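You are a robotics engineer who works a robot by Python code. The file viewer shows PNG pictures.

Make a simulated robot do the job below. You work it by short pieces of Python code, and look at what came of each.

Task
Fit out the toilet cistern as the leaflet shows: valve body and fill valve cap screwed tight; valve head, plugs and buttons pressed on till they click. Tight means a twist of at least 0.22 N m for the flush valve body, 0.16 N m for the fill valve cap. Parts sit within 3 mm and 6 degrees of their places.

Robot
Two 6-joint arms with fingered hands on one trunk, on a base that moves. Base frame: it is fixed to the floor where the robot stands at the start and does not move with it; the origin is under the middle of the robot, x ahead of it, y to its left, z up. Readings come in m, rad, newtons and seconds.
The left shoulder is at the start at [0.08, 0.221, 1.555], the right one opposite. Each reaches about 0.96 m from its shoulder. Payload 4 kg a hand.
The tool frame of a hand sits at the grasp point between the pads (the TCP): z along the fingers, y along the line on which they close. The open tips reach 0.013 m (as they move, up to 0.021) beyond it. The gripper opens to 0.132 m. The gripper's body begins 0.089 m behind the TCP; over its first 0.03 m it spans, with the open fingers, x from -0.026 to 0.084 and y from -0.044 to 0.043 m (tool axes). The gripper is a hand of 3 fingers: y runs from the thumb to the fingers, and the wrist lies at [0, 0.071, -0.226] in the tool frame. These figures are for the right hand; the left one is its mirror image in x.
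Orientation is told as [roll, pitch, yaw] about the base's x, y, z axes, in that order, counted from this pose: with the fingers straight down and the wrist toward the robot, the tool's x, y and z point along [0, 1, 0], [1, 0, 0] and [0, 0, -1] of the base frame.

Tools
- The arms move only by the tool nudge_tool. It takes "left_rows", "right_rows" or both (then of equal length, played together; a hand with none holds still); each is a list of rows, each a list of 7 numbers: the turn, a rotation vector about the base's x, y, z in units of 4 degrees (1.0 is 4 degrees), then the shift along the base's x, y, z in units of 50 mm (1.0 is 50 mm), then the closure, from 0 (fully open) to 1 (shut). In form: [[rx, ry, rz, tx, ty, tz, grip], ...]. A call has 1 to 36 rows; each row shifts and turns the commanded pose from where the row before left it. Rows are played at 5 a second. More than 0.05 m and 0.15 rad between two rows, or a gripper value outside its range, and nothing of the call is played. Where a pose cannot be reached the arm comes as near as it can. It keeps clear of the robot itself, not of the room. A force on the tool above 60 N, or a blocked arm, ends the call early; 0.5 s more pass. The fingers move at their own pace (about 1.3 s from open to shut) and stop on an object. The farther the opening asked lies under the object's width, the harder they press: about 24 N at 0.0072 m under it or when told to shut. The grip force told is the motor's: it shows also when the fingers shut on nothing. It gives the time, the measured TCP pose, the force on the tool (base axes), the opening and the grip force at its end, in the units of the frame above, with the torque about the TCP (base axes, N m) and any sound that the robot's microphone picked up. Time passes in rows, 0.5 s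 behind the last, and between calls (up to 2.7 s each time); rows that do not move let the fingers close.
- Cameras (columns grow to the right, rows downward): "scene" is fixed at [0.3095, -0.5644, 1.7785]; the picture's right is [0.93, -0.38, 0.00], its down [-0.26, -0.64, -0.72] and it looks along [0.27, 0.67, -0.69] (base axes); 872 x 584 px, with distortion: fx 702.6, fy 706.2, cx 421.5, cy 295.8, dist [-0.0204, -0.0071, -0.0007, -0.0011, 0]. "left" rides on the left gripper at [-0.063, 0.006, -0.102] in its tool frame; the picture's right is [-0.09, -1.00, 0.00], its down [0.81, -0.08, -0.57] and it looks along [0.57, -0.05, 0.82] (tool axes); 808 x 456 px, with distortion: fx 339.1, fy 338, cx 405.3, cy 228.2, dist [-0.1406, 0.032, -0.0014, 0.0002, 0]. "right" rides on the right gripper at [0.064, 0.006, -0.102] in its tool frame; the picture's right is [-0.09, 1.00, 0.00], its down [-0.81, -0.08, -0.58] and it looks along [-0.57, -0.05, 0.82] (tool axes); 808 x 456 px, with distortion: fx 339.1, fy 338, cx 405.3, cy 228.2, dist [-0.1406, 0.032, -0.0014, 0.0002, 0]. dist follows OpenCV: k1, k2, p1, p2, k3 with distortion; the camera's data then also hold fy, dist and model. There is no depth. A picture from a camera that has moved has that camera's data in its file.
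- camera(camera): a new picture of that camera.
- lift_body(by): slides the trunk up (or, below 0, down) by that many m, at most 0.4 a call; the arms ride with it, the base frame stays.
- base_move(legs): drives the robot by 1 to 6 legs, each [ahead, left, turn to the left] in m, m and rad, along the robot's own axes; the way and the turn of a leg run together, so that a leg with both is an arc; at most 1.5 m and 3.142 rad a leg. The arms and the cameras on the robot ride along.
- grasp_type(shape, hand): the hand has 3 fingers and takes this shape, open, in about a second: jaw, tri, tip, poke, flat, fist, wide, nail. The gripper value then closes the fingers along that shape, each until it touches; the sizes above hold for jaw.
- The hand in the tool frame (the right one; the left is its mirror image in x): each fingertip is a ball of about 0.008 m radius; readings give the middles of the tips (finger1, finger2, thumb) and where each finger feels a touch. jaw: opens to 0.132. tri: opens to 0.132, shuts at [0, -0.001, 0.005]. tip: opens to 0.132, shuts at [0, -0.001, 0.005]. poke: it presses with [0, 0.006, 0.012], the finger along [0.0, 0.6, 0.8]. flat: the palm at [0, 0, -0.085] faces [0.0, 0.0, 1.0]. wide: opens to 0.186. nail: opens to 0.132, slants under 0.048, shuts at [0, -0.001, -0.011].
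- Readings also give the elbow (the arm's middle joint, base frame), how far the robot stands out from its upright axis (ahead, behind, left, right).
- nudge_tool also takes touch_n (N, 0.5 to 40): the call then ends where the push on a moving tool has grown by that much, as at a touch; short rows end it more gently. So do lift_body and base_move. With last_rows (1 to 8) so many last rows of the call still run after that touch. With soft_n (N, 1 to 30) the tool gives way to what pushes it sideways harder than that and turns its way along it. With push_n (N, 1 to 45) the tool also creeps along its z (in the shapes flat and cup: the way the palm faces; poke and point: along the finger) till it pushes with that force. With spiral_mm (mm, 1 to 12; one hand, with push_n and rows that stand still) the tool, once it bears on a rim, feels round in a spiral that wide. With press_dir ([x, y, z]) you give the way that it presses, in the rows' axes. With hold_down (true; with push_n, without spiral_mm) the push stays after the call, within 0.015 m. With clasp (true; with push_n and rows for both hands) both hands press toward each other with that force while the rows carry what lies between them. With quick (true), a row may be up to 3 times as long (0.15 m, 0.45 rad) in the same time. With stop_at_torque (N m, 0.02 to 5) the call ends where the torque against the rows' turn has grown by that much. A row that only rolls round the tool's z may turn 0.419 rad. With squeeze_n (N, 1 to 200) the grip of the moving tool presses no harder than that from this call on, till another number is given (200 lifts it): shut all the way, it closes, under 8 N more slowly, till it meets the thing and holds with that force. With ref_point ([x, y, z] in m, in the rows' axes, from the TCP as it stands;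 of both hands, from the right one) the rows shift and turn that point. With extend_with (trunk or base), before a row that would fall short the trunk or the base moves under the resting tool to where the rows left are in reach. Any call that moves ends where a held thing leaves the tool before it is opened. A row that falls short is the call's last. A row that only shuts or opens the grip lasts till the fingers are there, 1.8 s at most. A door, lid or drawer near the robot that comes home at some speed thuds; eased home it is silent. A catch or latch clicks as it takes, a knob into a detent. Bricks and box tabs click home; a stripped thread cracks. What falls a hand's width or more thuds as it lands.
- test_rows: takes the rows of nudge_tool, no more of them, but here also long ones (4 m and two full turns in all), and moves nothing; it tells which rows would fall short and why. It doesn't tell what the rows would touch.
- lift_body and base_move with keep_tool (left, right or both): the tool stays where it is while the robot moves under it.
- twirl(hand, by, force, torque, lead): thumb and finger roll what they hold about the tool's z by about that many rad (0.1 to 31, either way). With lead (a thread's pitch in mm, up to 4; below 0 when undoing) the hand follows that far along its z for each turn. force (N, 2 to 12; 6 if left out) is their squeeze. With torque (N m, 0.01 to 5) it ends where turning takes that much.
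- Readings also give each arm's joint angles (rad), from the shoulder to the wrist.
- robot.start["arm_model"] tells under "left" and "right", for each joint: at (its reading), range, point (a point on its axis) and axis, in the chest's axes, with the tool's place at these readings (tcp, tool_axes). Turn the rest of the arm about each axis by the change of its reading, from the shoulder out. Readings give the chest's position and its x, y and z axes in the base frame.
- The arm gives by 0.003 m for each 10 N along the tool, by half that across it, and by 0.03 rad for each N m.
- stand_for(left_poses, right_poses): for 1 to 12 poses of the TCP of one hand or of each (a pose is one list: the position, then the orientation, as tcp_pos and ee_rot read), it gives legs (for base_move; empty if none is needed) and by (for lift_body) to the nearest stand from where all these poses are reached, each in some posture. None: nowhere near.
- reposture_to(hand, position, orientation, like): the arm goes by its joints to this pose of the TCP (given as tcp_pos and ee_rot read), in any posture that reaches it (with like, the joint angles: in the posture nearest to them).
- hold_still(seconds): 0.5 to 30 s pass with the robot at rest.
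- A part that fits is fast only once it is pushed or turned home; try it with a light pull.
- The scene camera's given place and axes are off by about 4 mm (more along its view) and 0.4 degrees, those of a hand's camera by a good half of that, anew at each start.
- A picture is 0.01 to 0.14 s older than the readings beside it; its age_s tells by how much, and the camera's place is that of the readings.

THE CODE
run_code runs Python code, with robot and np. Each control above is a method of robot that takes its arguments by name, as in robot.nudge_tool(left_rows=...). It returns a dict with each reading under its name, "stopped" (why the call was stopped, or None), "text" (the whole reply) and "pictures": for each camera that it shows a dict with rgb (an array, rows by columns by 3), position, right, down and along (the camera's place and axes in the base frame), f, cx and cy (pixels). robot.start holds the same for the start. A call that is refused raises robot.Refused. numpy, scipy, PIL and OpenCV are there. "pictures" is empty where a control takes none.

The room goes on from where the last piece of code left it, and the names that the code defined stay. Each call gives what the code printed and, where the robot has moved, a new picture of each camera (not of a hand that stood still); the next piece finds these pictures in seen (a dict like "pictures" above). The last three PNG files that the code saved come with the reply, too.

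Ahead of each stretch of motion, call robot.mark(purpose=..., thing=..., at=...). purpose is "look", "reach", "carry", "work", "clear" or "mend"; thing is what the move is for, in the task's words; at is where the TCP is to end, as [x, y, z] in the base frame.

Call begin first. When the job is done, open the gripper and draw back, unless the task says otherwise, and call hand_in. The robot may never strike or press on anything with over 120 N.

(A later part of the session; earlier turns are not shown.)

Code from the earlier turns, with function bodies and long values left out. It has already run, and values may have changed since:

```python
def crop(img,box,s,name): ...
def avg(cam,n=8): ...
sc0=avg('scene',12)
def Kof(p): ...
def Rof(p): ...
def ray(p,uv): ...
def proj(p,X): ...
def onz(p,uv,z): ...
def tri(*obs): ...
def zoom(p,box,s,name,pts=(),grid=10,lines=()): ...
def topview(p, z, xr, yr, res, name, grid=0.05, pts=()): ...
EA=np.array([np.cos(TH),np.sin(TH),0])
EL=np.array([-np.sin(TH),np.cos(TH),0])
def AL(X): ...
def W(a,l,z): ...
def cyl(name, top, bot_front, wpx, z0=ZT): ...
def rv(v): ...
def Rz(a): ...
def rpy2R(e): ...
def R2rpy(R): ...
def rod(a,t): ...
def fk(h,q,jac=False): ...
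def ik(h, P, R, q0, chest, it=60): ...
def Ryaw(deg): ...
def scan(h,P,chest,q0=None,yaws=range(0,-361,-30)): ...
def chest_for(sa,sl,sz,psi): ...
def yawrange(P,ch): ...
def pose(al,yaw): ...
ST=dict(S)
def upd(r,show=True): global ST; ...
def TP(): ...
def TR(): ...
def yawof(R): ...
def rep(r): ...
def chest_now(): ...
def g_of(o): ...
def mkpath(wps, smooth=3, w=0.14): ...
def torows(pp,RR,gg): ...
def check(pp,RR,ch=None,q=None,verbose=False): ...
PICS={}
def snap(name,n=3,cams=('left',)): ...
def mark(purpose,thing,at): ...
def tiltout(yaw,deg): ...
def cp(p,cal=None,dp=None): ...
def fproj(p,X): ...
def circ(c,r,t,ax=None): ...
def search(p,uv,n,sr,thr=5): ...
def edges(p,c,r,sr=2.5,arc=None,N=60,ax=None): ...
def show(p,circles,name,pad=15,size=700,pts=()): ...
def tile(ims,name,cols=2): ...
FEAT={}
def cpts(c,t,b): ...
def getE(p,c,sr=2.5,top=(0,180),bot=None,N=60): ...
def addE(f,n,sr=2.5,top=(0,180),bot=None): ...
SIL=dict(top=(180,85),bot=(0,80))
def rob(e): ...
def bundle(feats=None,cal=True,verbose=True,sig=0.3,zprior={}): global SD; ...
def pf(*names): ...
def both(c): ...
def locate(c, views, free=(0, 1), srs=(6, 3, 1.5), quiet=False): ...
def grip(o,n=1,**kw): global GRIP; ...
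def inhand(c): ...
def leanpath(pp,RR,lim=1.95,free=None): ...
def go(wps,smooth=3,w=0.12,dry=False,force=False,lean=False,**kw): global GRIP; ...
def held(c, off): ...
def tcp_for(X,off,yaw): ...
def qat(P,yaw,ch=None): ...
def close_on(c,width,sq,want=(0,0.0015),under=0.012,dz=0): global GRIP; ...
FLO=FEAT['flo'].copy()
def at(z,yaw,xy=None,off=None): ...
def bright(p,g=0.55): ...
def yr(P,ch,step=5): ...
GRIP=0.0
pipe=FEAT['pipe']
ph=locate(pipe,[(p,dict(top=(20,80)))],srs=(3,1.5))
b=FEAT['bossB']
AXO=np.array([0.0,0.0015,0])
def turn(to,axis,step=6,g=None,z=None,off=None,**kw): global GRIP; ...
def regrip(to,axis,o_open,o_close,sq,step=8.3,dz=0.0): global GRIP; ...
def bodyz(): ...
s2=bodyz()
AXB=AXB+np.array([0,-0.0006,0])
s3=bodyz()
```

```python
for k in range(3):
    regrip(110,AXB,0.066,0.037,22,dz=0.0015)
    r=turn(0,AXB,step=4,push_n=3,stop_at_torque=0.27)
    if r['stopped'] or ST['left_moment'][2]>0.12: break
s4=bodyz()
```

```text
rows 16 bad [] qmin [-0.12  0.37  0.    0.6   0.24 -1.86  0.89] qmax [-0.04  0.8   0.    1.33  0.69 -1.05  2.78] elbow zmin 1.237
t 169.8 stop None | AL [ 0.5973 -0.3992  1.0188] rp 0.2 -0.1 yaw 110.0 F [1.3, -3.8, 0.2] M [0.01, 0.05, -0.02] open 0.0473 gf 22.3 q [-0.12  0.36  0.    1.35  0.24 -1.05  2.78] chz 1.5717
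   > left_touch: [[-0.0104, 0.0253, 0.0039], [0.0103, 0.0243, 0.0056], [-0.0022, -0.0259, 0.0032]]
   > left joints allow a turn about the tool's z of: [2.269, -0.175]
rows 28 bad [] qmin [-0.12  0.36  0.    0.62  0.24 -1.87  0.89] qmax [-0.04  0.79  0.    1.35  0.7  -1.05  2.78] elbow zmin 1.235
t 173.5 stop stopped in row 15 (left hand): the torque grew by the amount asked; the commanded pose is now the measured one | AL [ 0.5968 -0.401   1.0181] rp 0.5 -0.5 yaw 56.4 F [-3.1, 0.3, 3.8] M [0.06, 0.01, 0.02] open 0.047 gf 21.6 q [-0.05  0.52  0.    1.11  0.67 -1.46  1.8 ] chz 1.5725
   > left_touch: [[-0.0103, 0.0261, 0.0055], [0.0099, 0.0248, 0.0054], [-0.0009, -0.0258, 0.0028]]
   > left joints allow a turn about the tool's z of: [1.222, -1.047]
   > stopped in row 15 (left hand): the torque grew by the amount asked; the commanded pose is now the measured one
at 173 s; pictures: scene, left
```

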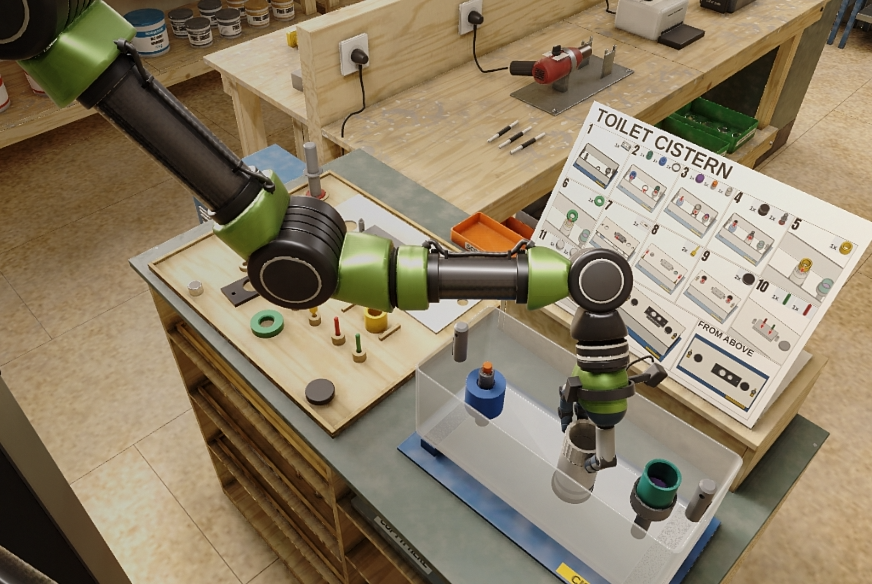

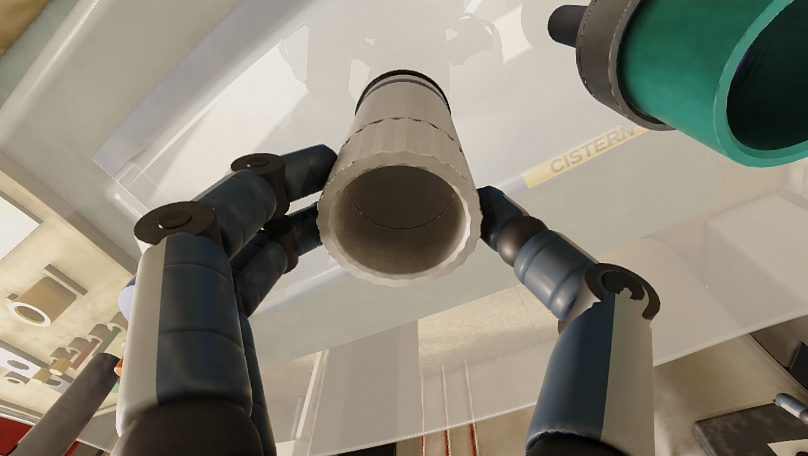

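```python
def twist(deg,hold=2,**kw):
    n=max(1,int(np.ceil(abs(deg)/1.5)))
    rows=[[0,0,-deg/n/4,0,0,0,GRIP]]*n+[[0,0,0,0,0,0,GRIP]]*hold
    return upd(robot.nudge_tool(left_rows=rows,ref_point=[float(v) for v in TR()@AXO],**kw))
for k in range(4):
    twist(3 if k==0 else 2)
    if ST['left_moment'][2]>=0.29: break
```

```text
t 174.3 stop None | AL [ 0.5968 -0.4007  1.0181] rp 0.8 -0.3 yaw 53.7 F [-3.0, 1.8, 2.3] M [0.08, -0.04, 0.42] open 0.047 gf 21.9 q [-0.04  0.53  0.    1.09  0.68 -1.48  1.76] chz 1.5725
   > left_mean force: [-3.39, 0.89, 2.52]
   > left_touch: [[-0.01, 0.0268, 0.0048], [0.0095, 0.0249, 0.0049], [-0.0009, -0.0257, 0.0036]]
   > left joints allow a turn about the tool's z of: [1.222, -1.047]
at 174 s; pictures: scene
```

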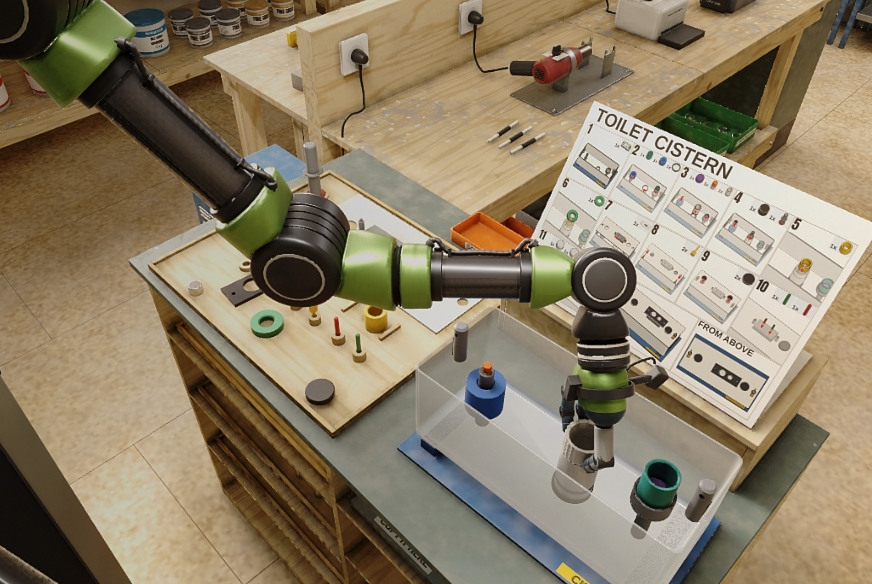

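```python
P=TP(); mark('clear','flush valve body',P+[0,0,.1])
grip(0.068)
go([(P+[0,0,.10],56,None,.03)],smooth=2)
p=snap('b6')
bt=locate(np.r_[b[:2],1.029,0.0214,0.01],[(p,dict(top=(0,180))),(snap('b6',cams=('scene',),n=4),dict(top=(0,180)))],free=(0,1,2,3),srs=(2,1.5,1.2))
show(p,[bt],'a.png',size=500,pad=30)
sh=lambda: AL(chest_now()[0]+Rz(chest_now()[1])@np.array([0.0764,0.2202,0])); print('shoulder',sh())
for dl in (0.13,0.14,0.15,0.16):
    for tz in (1.572,1.585):
        ch=(np.r_[(chest_now()[0]+dl*EL)[:2],tz],chest_now()[1])
        print(dl,tz,[(y,)+tuple(qat(tcp_for([pipe[0],pipe[1],1.038],AXO,y),y,ch)[1][[3,5]])+(qat(tcp_for([pipe[0],pipe[1],1.038],AXO,y),y,ch)[0],) for y in (0,-20,-40,-55)])
```

```text
t 176.3 stop None | AL [ 0.5974 -0.4006  1.0185] rp 0.7 -0.6 yaw 54.4 F [-0.6, -0.9, -0.8] M [-0.01, -0.01, -0.02] open 0.0678 gf 0.1 q [-0.04  0.53  0.    1.09  0.68 -1.48  1.77] chz 1.5728
   > left_mean force: [-0.56, -0.17, 0.33]
   > left joints allow a turn about the tool's z of: [1.222, -1.047]
rows 5 bad [] qmin [-0.05  0.52  0.    1.08  0.67 -1.68  1.77] qmax [-0.04  0.53  0.    1.36  0.68 -1.48  1.96] elbow zmin 1.267
t 177.8 stop None | AL [ 0.599  -0.4016  1.1167] rp -0.6 0.1 yaw 54.7 F [-0.4, -0.2, 0.0] M [0.01, -0.01, 0.0] open 0.0678 gf 0.1 q [-0.04  0.53  0.    1.37  0.69 -1.68  1.94] chz 1.5728
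   > left joints allow a turn about the tool's z of: [0.524, -1.047]
loc [ 0.599  -0.3984  1.0304] d 43.1 h 10.0 n 119 med 0.17
shoulder [0.2573 0.0699 1.5728]
0.13 1.572 [(0, np.float64(0.99), np.float64(-2.01), False), (-20, np.float64(0.89), np.float64(-2.01), False), (-40, np.float64(0.84), np.float64(-2.01), False), (-55, np.float64(0.83), np.float64(-2.01), False)]
0.13 1.585 [(0, np.float64(0.94), np.float64(-2.01), False), (-20, np.float64(0.84), np.float64(-2.01), False), (-40, np.float64(0.77), np.float64(-2.01), False), (-55, np.float64(0.76), np.float64(-2.01), False)]
0.14 1.572 [(0, np.float64(0.94), np.float64(-2.01), False), (-20, np.float64(0.83), np.float64(-2.01), False), (-40, np.float64(0.76), np.float64(-2.01), False), (-55, np.float64(0.75), np.float64(-2.01), False)]
0.14 1.585 [(0, np.float64(0.89), np.float64(-1.99), True), (-20, np.float64(0.77), np.float64(-2.01), False), (-40, np.float64(0.69), np.float64(-2.01), False), (-55, np.float64(0.68), np.float64(-2.01), False)]
0.15 1.572 [(0, np.float64(0.89), np.float64(-2.0), True), (-20, np.float64(0.76), np.float64(-2.01), False), (-40, np.float64(0.68), np.float64(-2.01), False), (-55, np.float64(0.66), np.float64(-2.01), False)]
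0.15 1.585 [(0, np.float64(0.83), np.float64(-1.97), True), (-20, np.float64(0.7), np.float64(-2.01), False), (-40, np.float64(0.6), np.float64(-2.01), False), (-55, np.float64(0.57), np.float64(-2.01), False)]
0.16 1.572 [(0, np.float64(0.83), np.float64(-1.98), True), (-20, np.float64(0.68), np.float64(-2.01), False), (-40, np.float64(0.58), np.float64(-2.01), False), (-55, np.float64(0.55), np.float64(-2.01), False)]
0.16 1.585 [(0, np.float64(0.77), np.float64(-1.94), True), (-20, np.float64(0.61), np.float64(-2.01), False), (-40, np.float64(0.47), np.float64(-2.01), False), (-55, np.float64(0.43), np.float64(-2.01), False)]
at 178 s; pictures: scene, left, a.png
```

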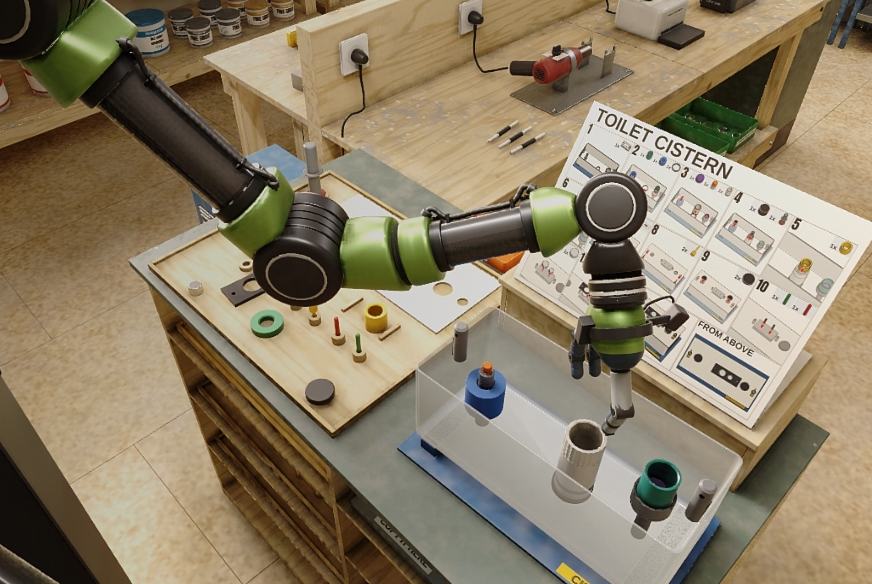

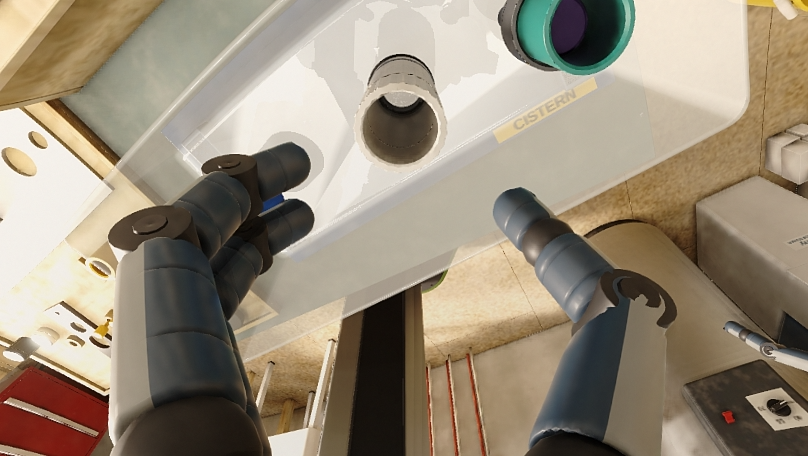

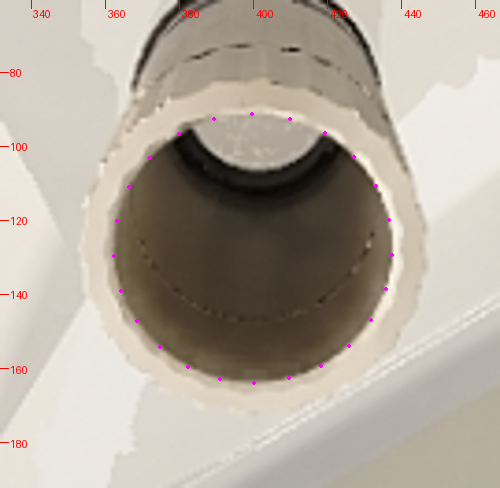

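```python
def Rt(yaw,tx=0,ty=0): return Ryaw(yaw)@rv([np.radians(tx),0,0])@rv([0,np.radians(ty),0])
print((Rt(0,8)@np.array([0,0.071,-0.226]))@EA,(Rt(0,-8)@np.array([0,0.071,-0.226]))@EA)
for tx in (0,-6,-10):
  for dl in (0.14,0.16,0.18,0.2):
    ch=(np.r_[(chest_now()[0]+dl*EL)[:2],1.585],chest_now()[1]); o=[]
    for y in (40,0,-20,-35,-50):
        ok,q=qat([pipe[0],pipe[1],1.038],Rt(y,tx),ch); o.append('%d:%s(%.2f,%.2f)'%(y,'ok' if ok else 'NO',q[3],q[5]))
    print(tx,dl,*o)
```

```text
0.10176215369762627 0.038855912063676695
0 0.14 40:ok(1.16,-1.68) 0:ok(0.88,-1.99) -20:NO(0.76,-2.01) -35:NO(0.69,-2.01) -50:NO(0.66,-2.01)
0 0.16 40:ok(1.08,-1.64) 0:ok(0.76,-1.93) -20:ok(0.59,-2.01) -35:NO(0.48,-2.01) -50:NO(0.40,-2.01)
0 0.18 40:ok(0.99,-1.60) 0:ok(0.60,-1.86) -20:NO(0.21,-1.82) -35:NO(0.31,-1.93) -50:NO(0.39,-2.01)
0 0.2 40:ok(0.88,-1.55) 0:ok(0.23,-1.69) -20:NO(0.04,-1.74) -35:NO(0.12,-1.84) -50:NO(0.43,-2.01)
-6 0.14 40:ok(1.18,-1.67) 0:ok(1.01,-1.97) -20:NO(0.95,-2.01) -35:NO(0.92,-2.01) -50:NO(0.90,-2.01)
-6 0.16 40:ok(1.10,-1.63) 0:ok(0.91,-1.92) -20:NO(0.83,-2.01) -35:NO(0.79,-2.01) -50:NO(0.77,-2.01)
-6 0.18 40:ok(1.01,-1.59) 0:ok(0.79,-1.87) -20:ok(0.69,-1.96) -35:ok(0.62,-1.99) -50:ok(0.59,-2.01)
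-6 0.2 40:ok(0.90,-1.54) 0:ok(0.63,-1.79) -20:ok(0.46,-1.85) -35:ok(0.30,-1.83) -50:NO(0.21,-1.82)
-10 0.14 40:ok(1.19,-1.67) 0:ok(1.09,-1.96) -20:NO(1.04,-2.01) -35:NO(1.03,-2.01) -50:NO(1.02,-2.01)
-10 0.16 40:ok(1.11,-1.63) 0:ok(0.99,-1.91) -20:NO(0.94,-2.01) -35:NO(0.92,-2.01) -50:NO(0.91,-2.01)
-10 0.18 40:ok(1.01,-1.58) 0:ok(0.88,-1.86) -20:ok(0.82,-1.96) -35:ok(0.79,-2.01) -50:NO(0.78,-2.01)
-10 0.2 40:ok(0.91,-1.53) 0:ok(0.74,-1.80) -20:ok(0.67,-1.89) -35:ok(0.63,-1.93) -50:ok(0.61,-1.95)
at 178 s; pictures: none, as the robot has not moved
```

```python
for dl in (0.2,0.205,0.21):
    ch=(chest_now()[0]+dl*EL,chest_now()[1]); o=[]
    for y in (40,0,-20,-35,-48):
        ok,q=qat([pipe[0],pipe[1],1.038],Rt(y,-9),ch); o.append('%d:%s(%.2f,%.2f)'%(y,'ok' if ok else 'NO',q[3],q[5]))
    print(dl,*o)
def step(dl,da=0,**kw):
    d=dl*EL+da*EA; h=chest_now()[1]; v=Rz(-h)@d
    r=upd(robot.base_move(legs=[[float(v[0]),float(v[1]),0.0]],**kw)); print('base',AL([*ST['robot x, y, heading'][:2],0]),ST['robot x, y, heading'][2],'shoulder',sh()); return r
cp_=FEAT['cap']; mark('reach','fill valve cap',[cp_[0],cp_[1],0.913])
step(0.205)
go([(W(.6,.0,1.11),80,None,.048),(W(.6,.3,1.02),Rt(120,-6),None,.048),([cp_[0],cp_[1],0.96],Rt(135,-9),g_of(0.052),.035)],lean=True)
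p=snap('k1')
```

```text
0.2 40:ok(0.95,-1.57) 0:ok(0.77,-1.84) -20:ok(0.70,-1.93) -35:ok(0.65,-1.97) -48:ok(0.63,-1.99)
0.205 40:ok(0.92,-1.56) 0:ok(0.74,-1.82) -20:ok(0.65,-1.91) -35:ok(0.60,-1.95) -48:ok(0.57,-1.97)
0.21 40:ok(0.89,-1.54) 0:ok(0.70,-1.80) -20:ok(0.60,-1.88) -35:ok(0.54,-1.92) -48:ok(0.50,-1.93)
t 180.3 stop None | AL [ 0.5962 -0.1996  1.1173] rp -0.3 0.1 yaw 54.7 F [-0.4, -0.8, 0.5] M [0.0, 0.0, 0.02] open 0.0678 gf 0.0 q [-0.04  0.54  0.    1.37  0.69 -1.68  1.94] chz 1.5723
base [0.0442 0.1775 0.    ] -0.407 shoulder [0.2549 0.2745 1.5723]
rows 18 bad [] qmin [-0.05 -0.14  0.    1.34  0.52 -1.73  1.81] qmax [ 1.35  0.54  0.    2.04  0.69 -1.55  2.14] elbow zmin 1.196
t 184.5 stop None | AL [0.5857 0.4476 0.9606] rp -0.2 -9.1 yaw 135.2 F [0.1, 0.6, -0.3] M [-0.01, -0.01, -0.04] open 0.0525 gf 0.0 q [ 1.35 -0.06  0.    1.73  0.53 -1.55  1.81] chz 1.5731
   > left joints allow a turn about the tool's z of: [0.698, -1.047]
at 185 s; pictures: scene, right, left
```

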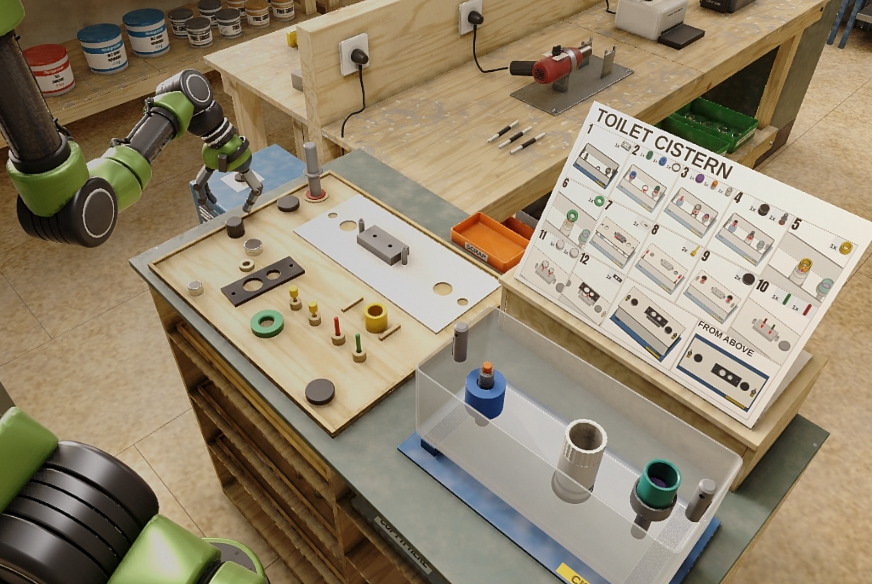

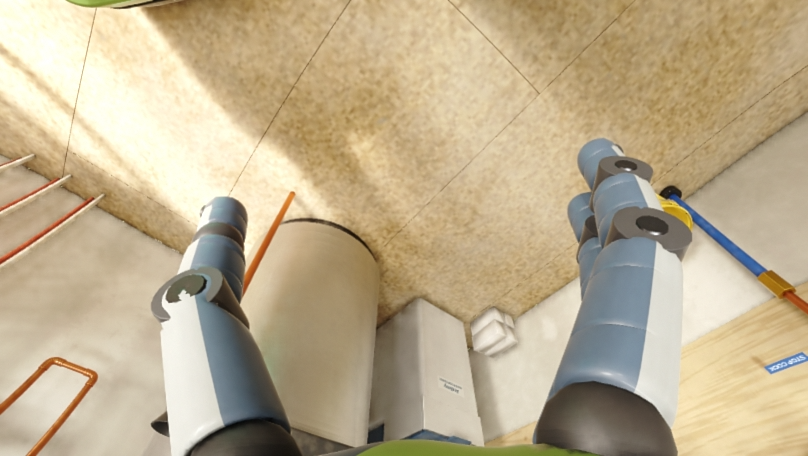

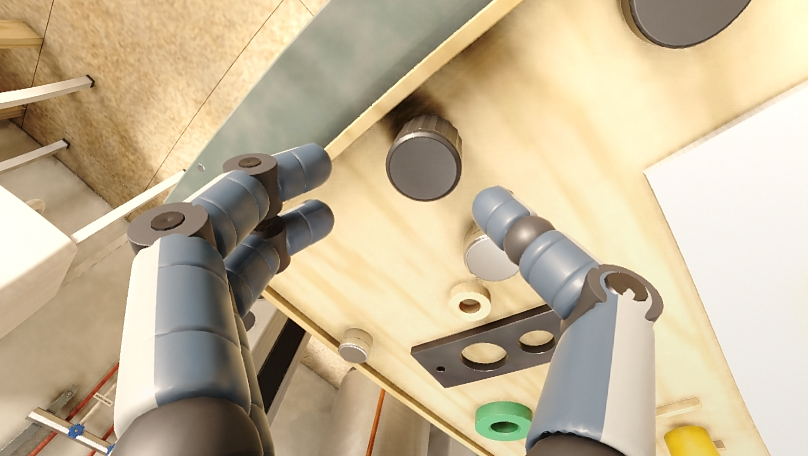

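```python
CAP=locate(np.r_[cp_[:3],0.0172,0.029],[(p,SIL),(PICS['f1'],SIL),(PICS['f2'],SIL),(sc0,SIL)],free=(0,1,2,3,4),srs=(4,2,1.5))
c=locate(CAP,[(p,SIL)],srs=(4,2,1.5)); im=show(p,both(c),None,size=500)
RC=Rt(135,-9); T=c[:3]-[0,0,0.0095]-RC@np.array([0.0005,0.0018,0.0047])
go([(T+[0,0,.02],RC,None,.015),(T,RC,None,.008)],smooth=2)
p=snap('k2'); c=locate(c,[(p,dict(top=(180,80),bot=(0,60)))],srs=(4,2,1.5)); print(inhand(c[:3]-[0,0,0.0095]))
tile([im,show(p,both(c),None,size=500)],'a.png')
```

```text
loc [0.5867 0.4426 0.9179] d 34.8 h 29.0 n 191 med 0.51
loc [0.5862 0.4436 0.9179] d 34.8 h 29.0 n 54 med 0.24
rows 6 bad [] qmin [ 1.33 -0.06  0.    1.58  0.52 -1.54  1.76] qmax [ 1.35 -0.05  0.    1.73  0.53 -1.42  1.81] elbow zmin 1.197
t 186.4 stop None | AL [0.5895 0.4407 0.913 ] rp -0.2 -9.1 yaw 134.8 F [0.3, 0.2, -0.2] M [0.01, -0.02, 0.0] open 0.0525 gf 0.2 q [ 1.33 -0.05  0.    1.59  0.53 -1.42  1.75] chz 1.5731
   > left joints allow a turn about the tool's z of: [1.047, -1.047]
loc [0.5843 0.4431 0.9179] d 34.8 h 29.0 n 42 med 0.55
[0.0021 0.0046 0.0054]
at 186 s; pictures: scene, left, a.png
```

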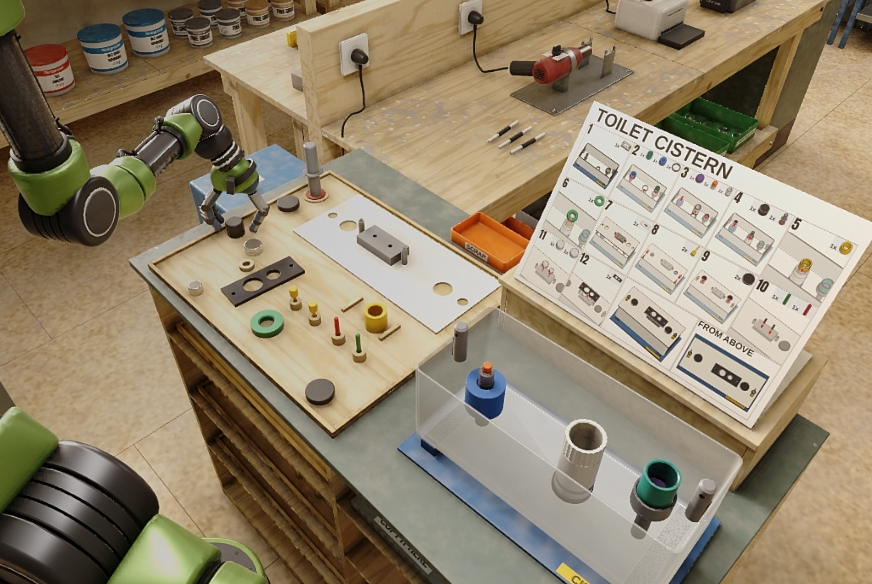

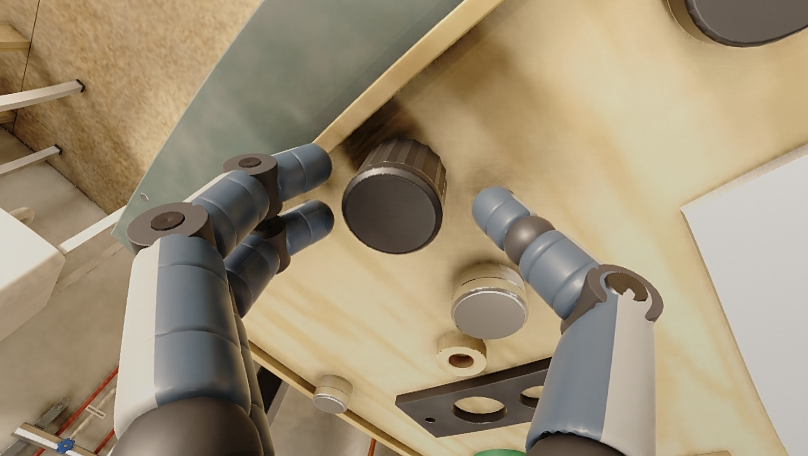

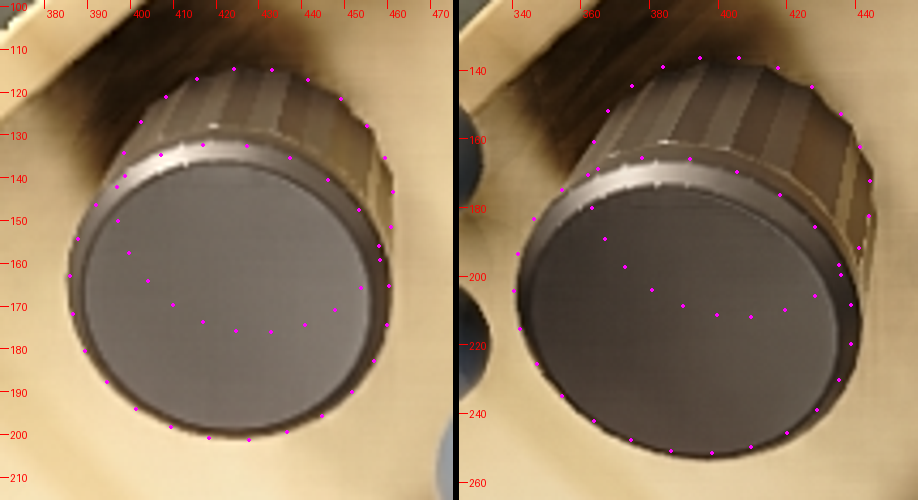

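```python
CT=locate(np.r_[onz(cp(p),(390,209.5),0.919),0.0155,0],[(p,dict(top=(0,180)))],free=(0,1,3),srs=(2,1.5))
print(inhand(CT[:3]-[0,0,0.0105]))
close_on(CT[:3]-[0,0,0.0105],0.035,20,want=(0.0007,0.002),under=0.016)
p=snap('k3'); ct=locate(CT,[(p,dict(top=(0,180)))],srs=(4,2,1.5)); OFF=inhand(ct); print(OFF)
cb=locate(np.r_[ct[:2],0.889,0.0178,0],[(p,dict(top=(0,50)))],srs=(3,1.5))
show(p,[ct,cb],'a.png',size=500,pad=25)
```

```text
loc [0.5859 0.444  0.919 ] d 31.5 h 0.0 n 31 med 0.30
[0.0003 0.0041 0.0052]
t 187.6 stop None | AL [0.5881 0.4431 0.9133] rp -0.2 -9.1 yaw 134.8 F [-0.4, 0.5, -0.1] M [-0.02, -0.02, 0.01] open 0.032 gf 20.0 q [ 1.34 -0.05  0.    1.59  0.53 -1.43  1.74] chz 1.5731
   > left_touch: [[-0.0091, 0.0176, 0.0034], [0.0082, 0.019, 0.0031], [0.0009, -0.0147, 0.0032]]
   > left joints allow a turn about the tool's z of: [1.047, -1.047]
loc [0.5856 0.4435 0.919 ] d 31.5 h 0.0 n 32 med 0.33
[ 0.0015  0.0029 -0.0053]
loc [0.5853 0.4439 0.889 ] d 35.6 h 0.0 n 12 med 0.58
at 188 s; pictures: scene, left, a.png
```

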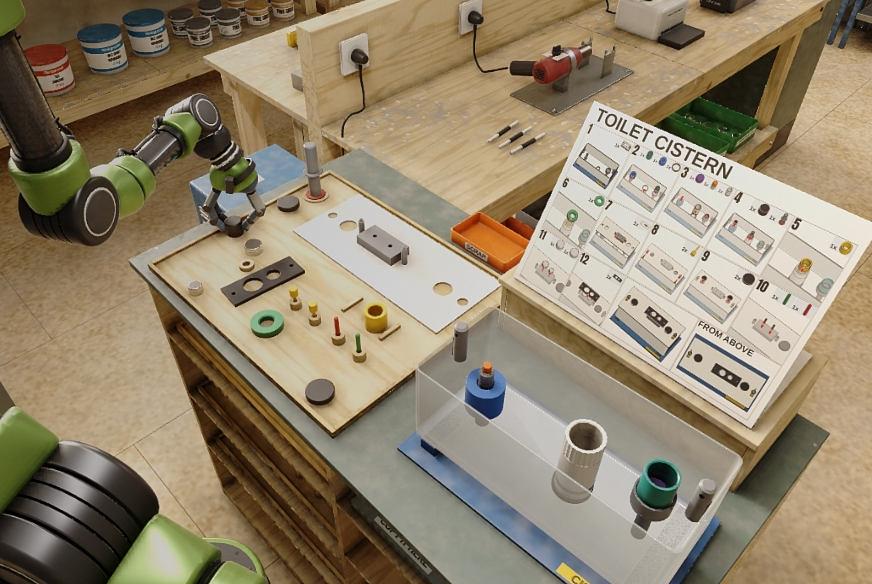

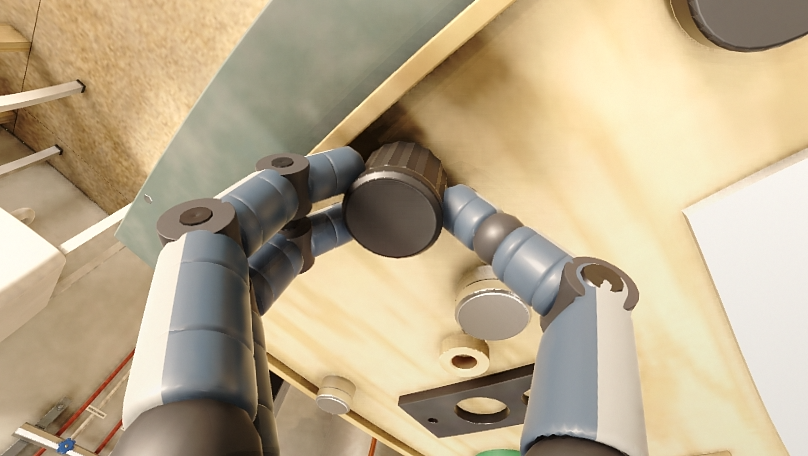

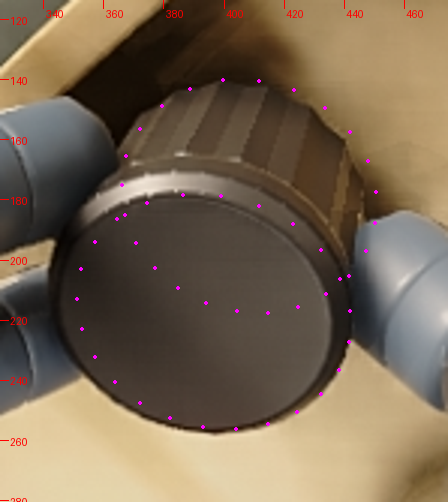

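```python
ct=locate(np.r_[onz(cp(p),(390.5,217),0.919),0.0157,0],[(p,dict(top=(0,180)))],srs=(1.5,1.2)); OFF=inhand(ct); print(OFF); CT=ct.copy()
P=TP(); RC=Rt(40,-9); T=tcp_for(pipe,OFF,RC)
mark('carry','fill valve cap onto the fill pipe',[T[0],T[1],1.04])
go([(P+[0,0,.03],None,None,.012),(W(.59,.3,1.03),Rt(120,-9),None,.048),(W(.6,-.08,1.135),Rt(65,-9),None,.048),([T[0],T[1],1.13],Rt(42,-9),None,.04),([T[0],T[1],1.085],RC,None,.02)])
p=snap('k4',n=4); s=snap('k4',cams=('scene',),n=6)
tile([zoom(bright(p,.7),(330,70,490,270),3.5,None,grid=20),zoom(bright(s,.7),(450,315,525,400),8,None)],'a.png')
```

```text
loc [0.5842 0.4449 0.919 ] d 31.4 h 0.0 n 46 med 0.29
[ 0.0015  0.0049 -0.005 ]
rows 23 bad [] qmin [-0.16 -0.15  0.    1.03  0.5  -1.84  1.71] qmax [ 1.33  0.69  0.    2.06  0.55 -1.42  2.16] elbow zmin 1.197
t 192.8 stop None | AL [ 0.5853 -0.2398  1.0838] rp 0.5 -9.1 yaw 40.1 F [-0.1, 0.1, -0.6] M [-0.03, -0.02, 0.0] open 0.0312 gf 20.2 q [-0.16  0.68  0.    1.05  0.54 -1.67  1.72] chz 1.5733
   > left_touch: [[-0.0085, 0.0173, 0.0034], [0.0081, 0.018, 0.0031], [0.001, -0.0147, 0.0043]]
   > left joints allow a turn about the tool's z of: [0.873, -1.222]
at 193 s; pictures: scene, left, a.png
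```

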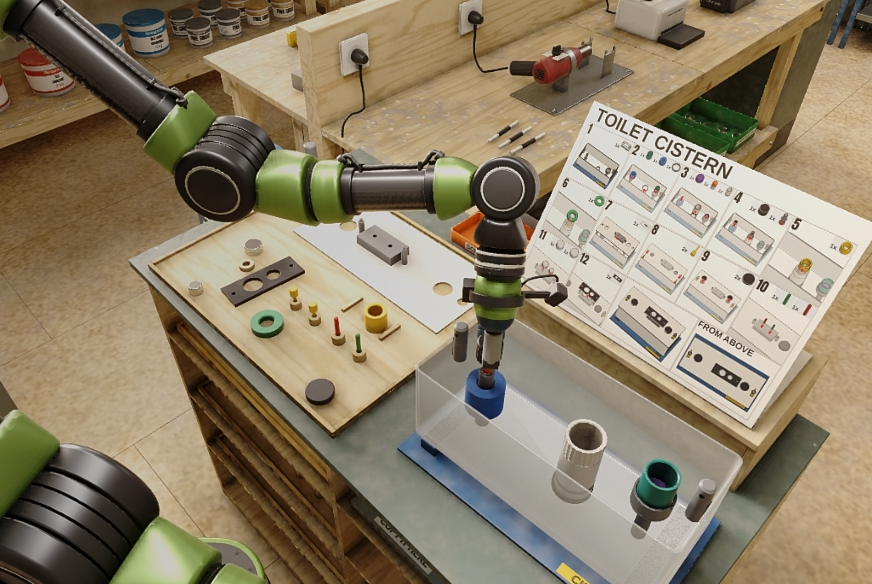

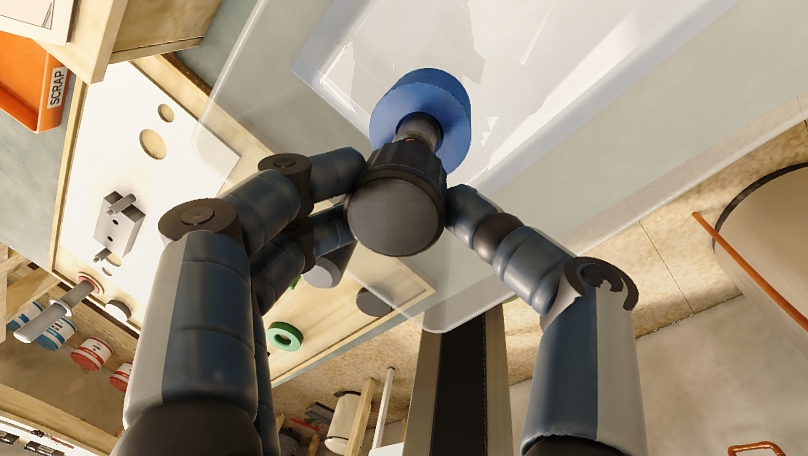

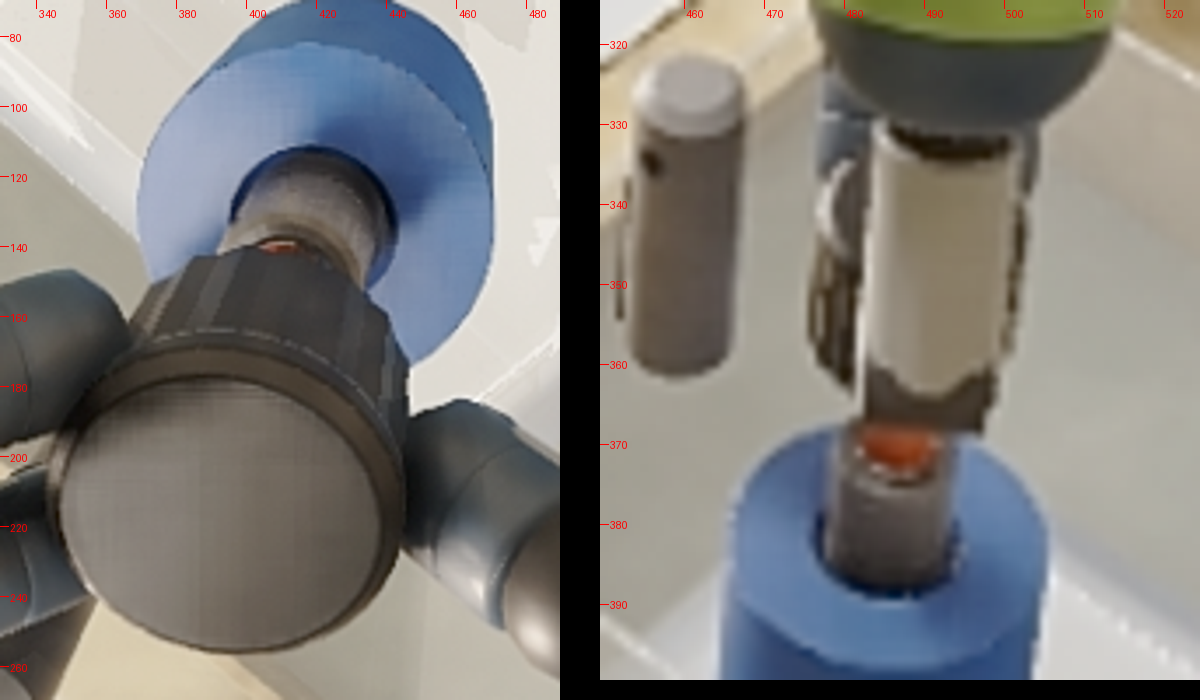

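```python
pb=bright(p,.7)
ct=locate(np.r_[onz(cp(p),(392.5,217),held(CT,OFF)[2]),0.0157,0],[(pb,dict(top=(0,180)))],srs=(1.5,1.2))
cb=locate(np.r_[ct[:2],ct[2]-0.030,0.0178,0],[(pb,dict(top=(0,55)))],srs=(2.5,1.5))
fl=locate(np.r_[pipe[:2],1.002,FLO[3:]],[(pb,dict(top=(0,110)))],srs=(4,2,1.5))
fl6=locate(np.r_[pipe[:2],1.002,FLO[3:]],[(PICS['f6'],dict(top=(0,180)))],srs=(4,2,1.5)); 
fl7=locate(np.r_[pipe[:2],1.002,FLO[3:]],[(PICS['p4'],dict(top=(0,110)))],srs=(4,2,1.5))
print('float-pipe earlier',(fl6-pipe)[:2]*1e3,(fl7-ph)[:2]*1e3)
po=locate(np.r_[pipe[:2],1.028,0.0072,0],[(pb,dict(top=(0,50)))],srs=(3,1.5))
show(pb,[ct,cb,fl,po],'a.png',size=700,pad=10)
```

```text
loc [ 0.589  -0.237   1.0895] d 31.4 h 0.0 n 49 med 0.34
loc [ 0.5883 -0.2373  1.0595] d 35.6 h 0.0 n 13 med 0.54
loc [ 0.5896 -0.2346  1.002 ] d 57.6 h 49.0 n 36 med 0.37
loc [ 0.5881 -0.2352  1.002 ] d 57.6 h 49.0 n 59 med 0.27
loc [ 0.5875 -0.2339  1.002 ] d 57.6 h 49.0 n 36 med 0.20
float-pipe earlier [-0.8818 -0.6272] [-0.8686 -0.7616]
loc [ 0.5896 -0.2352  1.028 ] d 14.4 h 0.0 n 15 med 0.27
at 193 s; pictures: a.png
```

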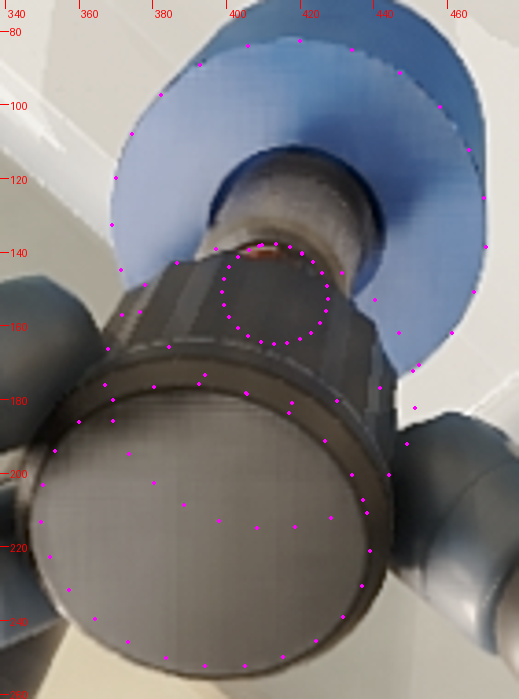

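```python
P=TP()+0.0008*EA+0.0020*EL
go([([P[0],P[1],1.068],RC,None,.008)],smooth=2)
go([([P[0],P[1],1.03],RC,None,.002)],smooth=1,touch_n=4)
p=snap('k5',n=4); s=snap('k5',cams=('scene',),n=6)
tile([zoom(bright(p,.7),(330,70,490,270),3.5,None,grid=20),zoom(bright(s,.7),(450,325,525,410),8,None)],'a.png')
```

```text
rows 3 bad [] qmin [-0.16  0.67  0.    1.    0.54 -1.66  1.68] qmax [-0.16  0.68  0.    1.02  0.54 -1.62  1.71] elbow zmin 1.305
t 194.1 stop None | AL [ 0.5876 -0.2375  1.0694] rp -0.3 -8.8 yaw 40.5 F [0.0, 0.9, -0.5] M [-0.02, 0.0, 0.0] open 0.0312 gf 20.7 q [-0.16  0.66  0.    1.03  0.55 -1.63  1.69] chz 1.5733
   > left_touch: [[-0.0089, 0.0174, 0.0027], [0.0089, 0.0174, 0.003], [0.0015, -0.0141, 0.0048]]
   > left joints allow a turn about the tool's z of: [0.873, -1.222]
rows 20 bad [] qmin [-0.16  0.67  0.    0.87  0.54 -1.62  1.62] qmax [-0.16  0.68  0.    1.01  0.54 -1.52  1.69] elbow zmin 1.304
t 197.3 stop stopped in row 14 (left hand): the force on the tool changed by as much as was asked; the commanded pose now lies on the row's line, as far along as the tool got | AL [ 0.5869 -0.2377  1.0478] rp -0.3 -8.4 yaw 39.8 F [1.4, 0.5, 0.5] M [-0.16, 0.05, 0.0] open 0.0297 gf 20.2 q [-0.16  0.66  0.    0.97  0.55 -1.58  1.65] chz 1.5735
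   > left_touch: [[-0.0086, 0.0168, 0.0045], [0.0092, 0.0185, 0.0029], [0.001, -0.0155, 0.0041]]
   > left joints allow a turn about the tool's z of: [0.698, -1.222]
   > stopped in row 14 (left hand): the force on the tool changed by as much as was asked; the commanded pose now lies on the row's line, as far along as the tool got
at 197 s; pictures: scene, left, a.png
```

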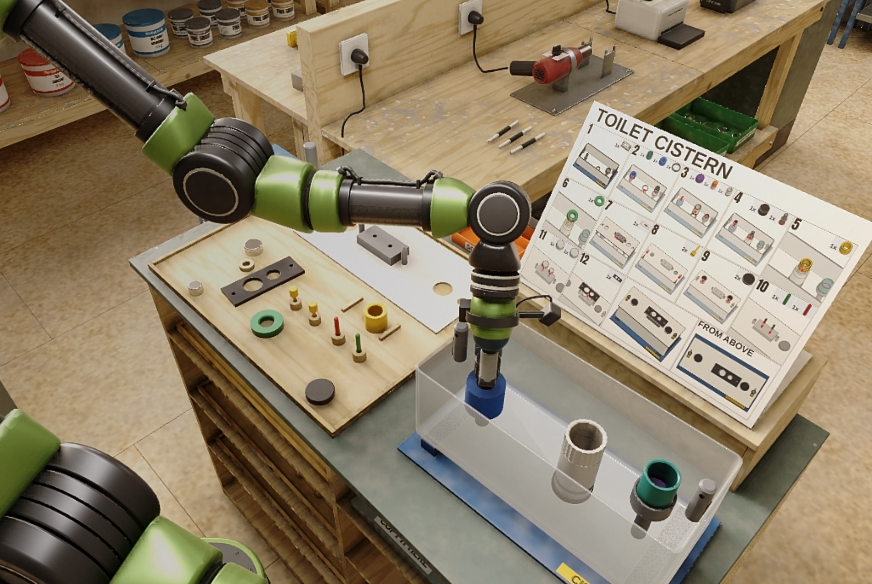

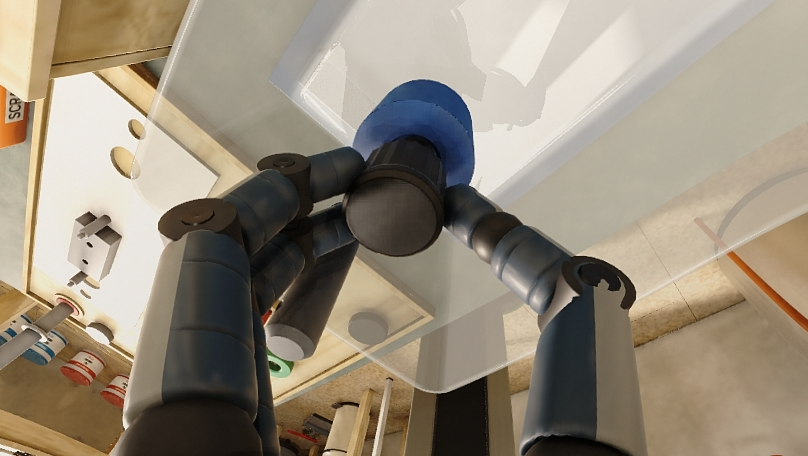

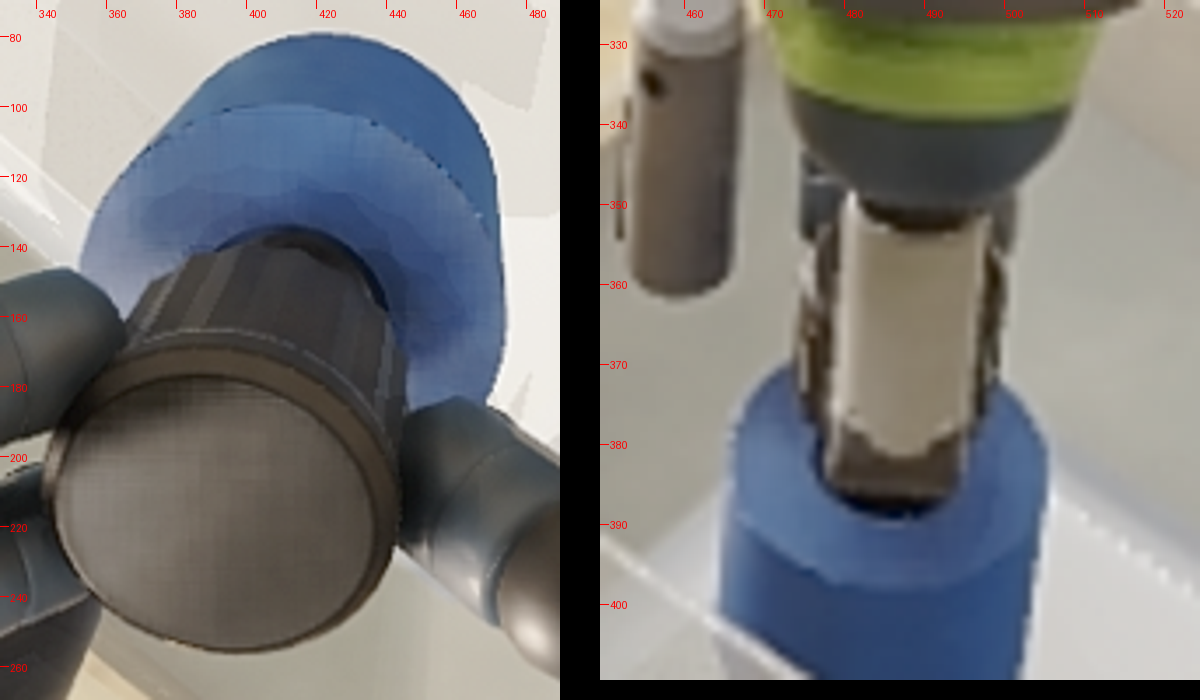

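```python
AXO=np.array([0.0007,0.004,-0.005]); AXC=TP()+TR()@AXO+np.array([0.0004,0,0]); print(AL(AXC))
mark('work','screw the fill valve cap tight',TP())
r=turn(-45,AXC,step=5,push_n=3,press_dir=[0,0,-1],stop_at_torque=0.19)
```

```text
[ 0.5893 -0.2353  1.0533]
rows 17 bad [] qmin [-0.2   0.67  0.    0.61  0.12 -2.    0.21] qmax [-0.15  0.85  0.    0.95  0.55 -1.57  1.64] elbow zmin 1.304
t 201.3 stop None | AL [ 0.5862 -0.2337  1.0464] rp -0.2 -8.8 yaw -45.2 F [2.2, 1.1, 1.7] M [0.03, 0.11, 0.02] open 0.0298 gf 20.4 q [-0.2   0.82  0.    0.67  0.12 -2.02  0.22] chz 1.5735
   > left_touch: [[-0.0092, 0.018, 0.0033], [0.0096, 0.019, 0.0034], [0.0012, -0.0151, 0.0043]]
   > left joints allow a turn about the tool's z of: [3.142, -2.793]
at 201 s; pictures: scene, left
```

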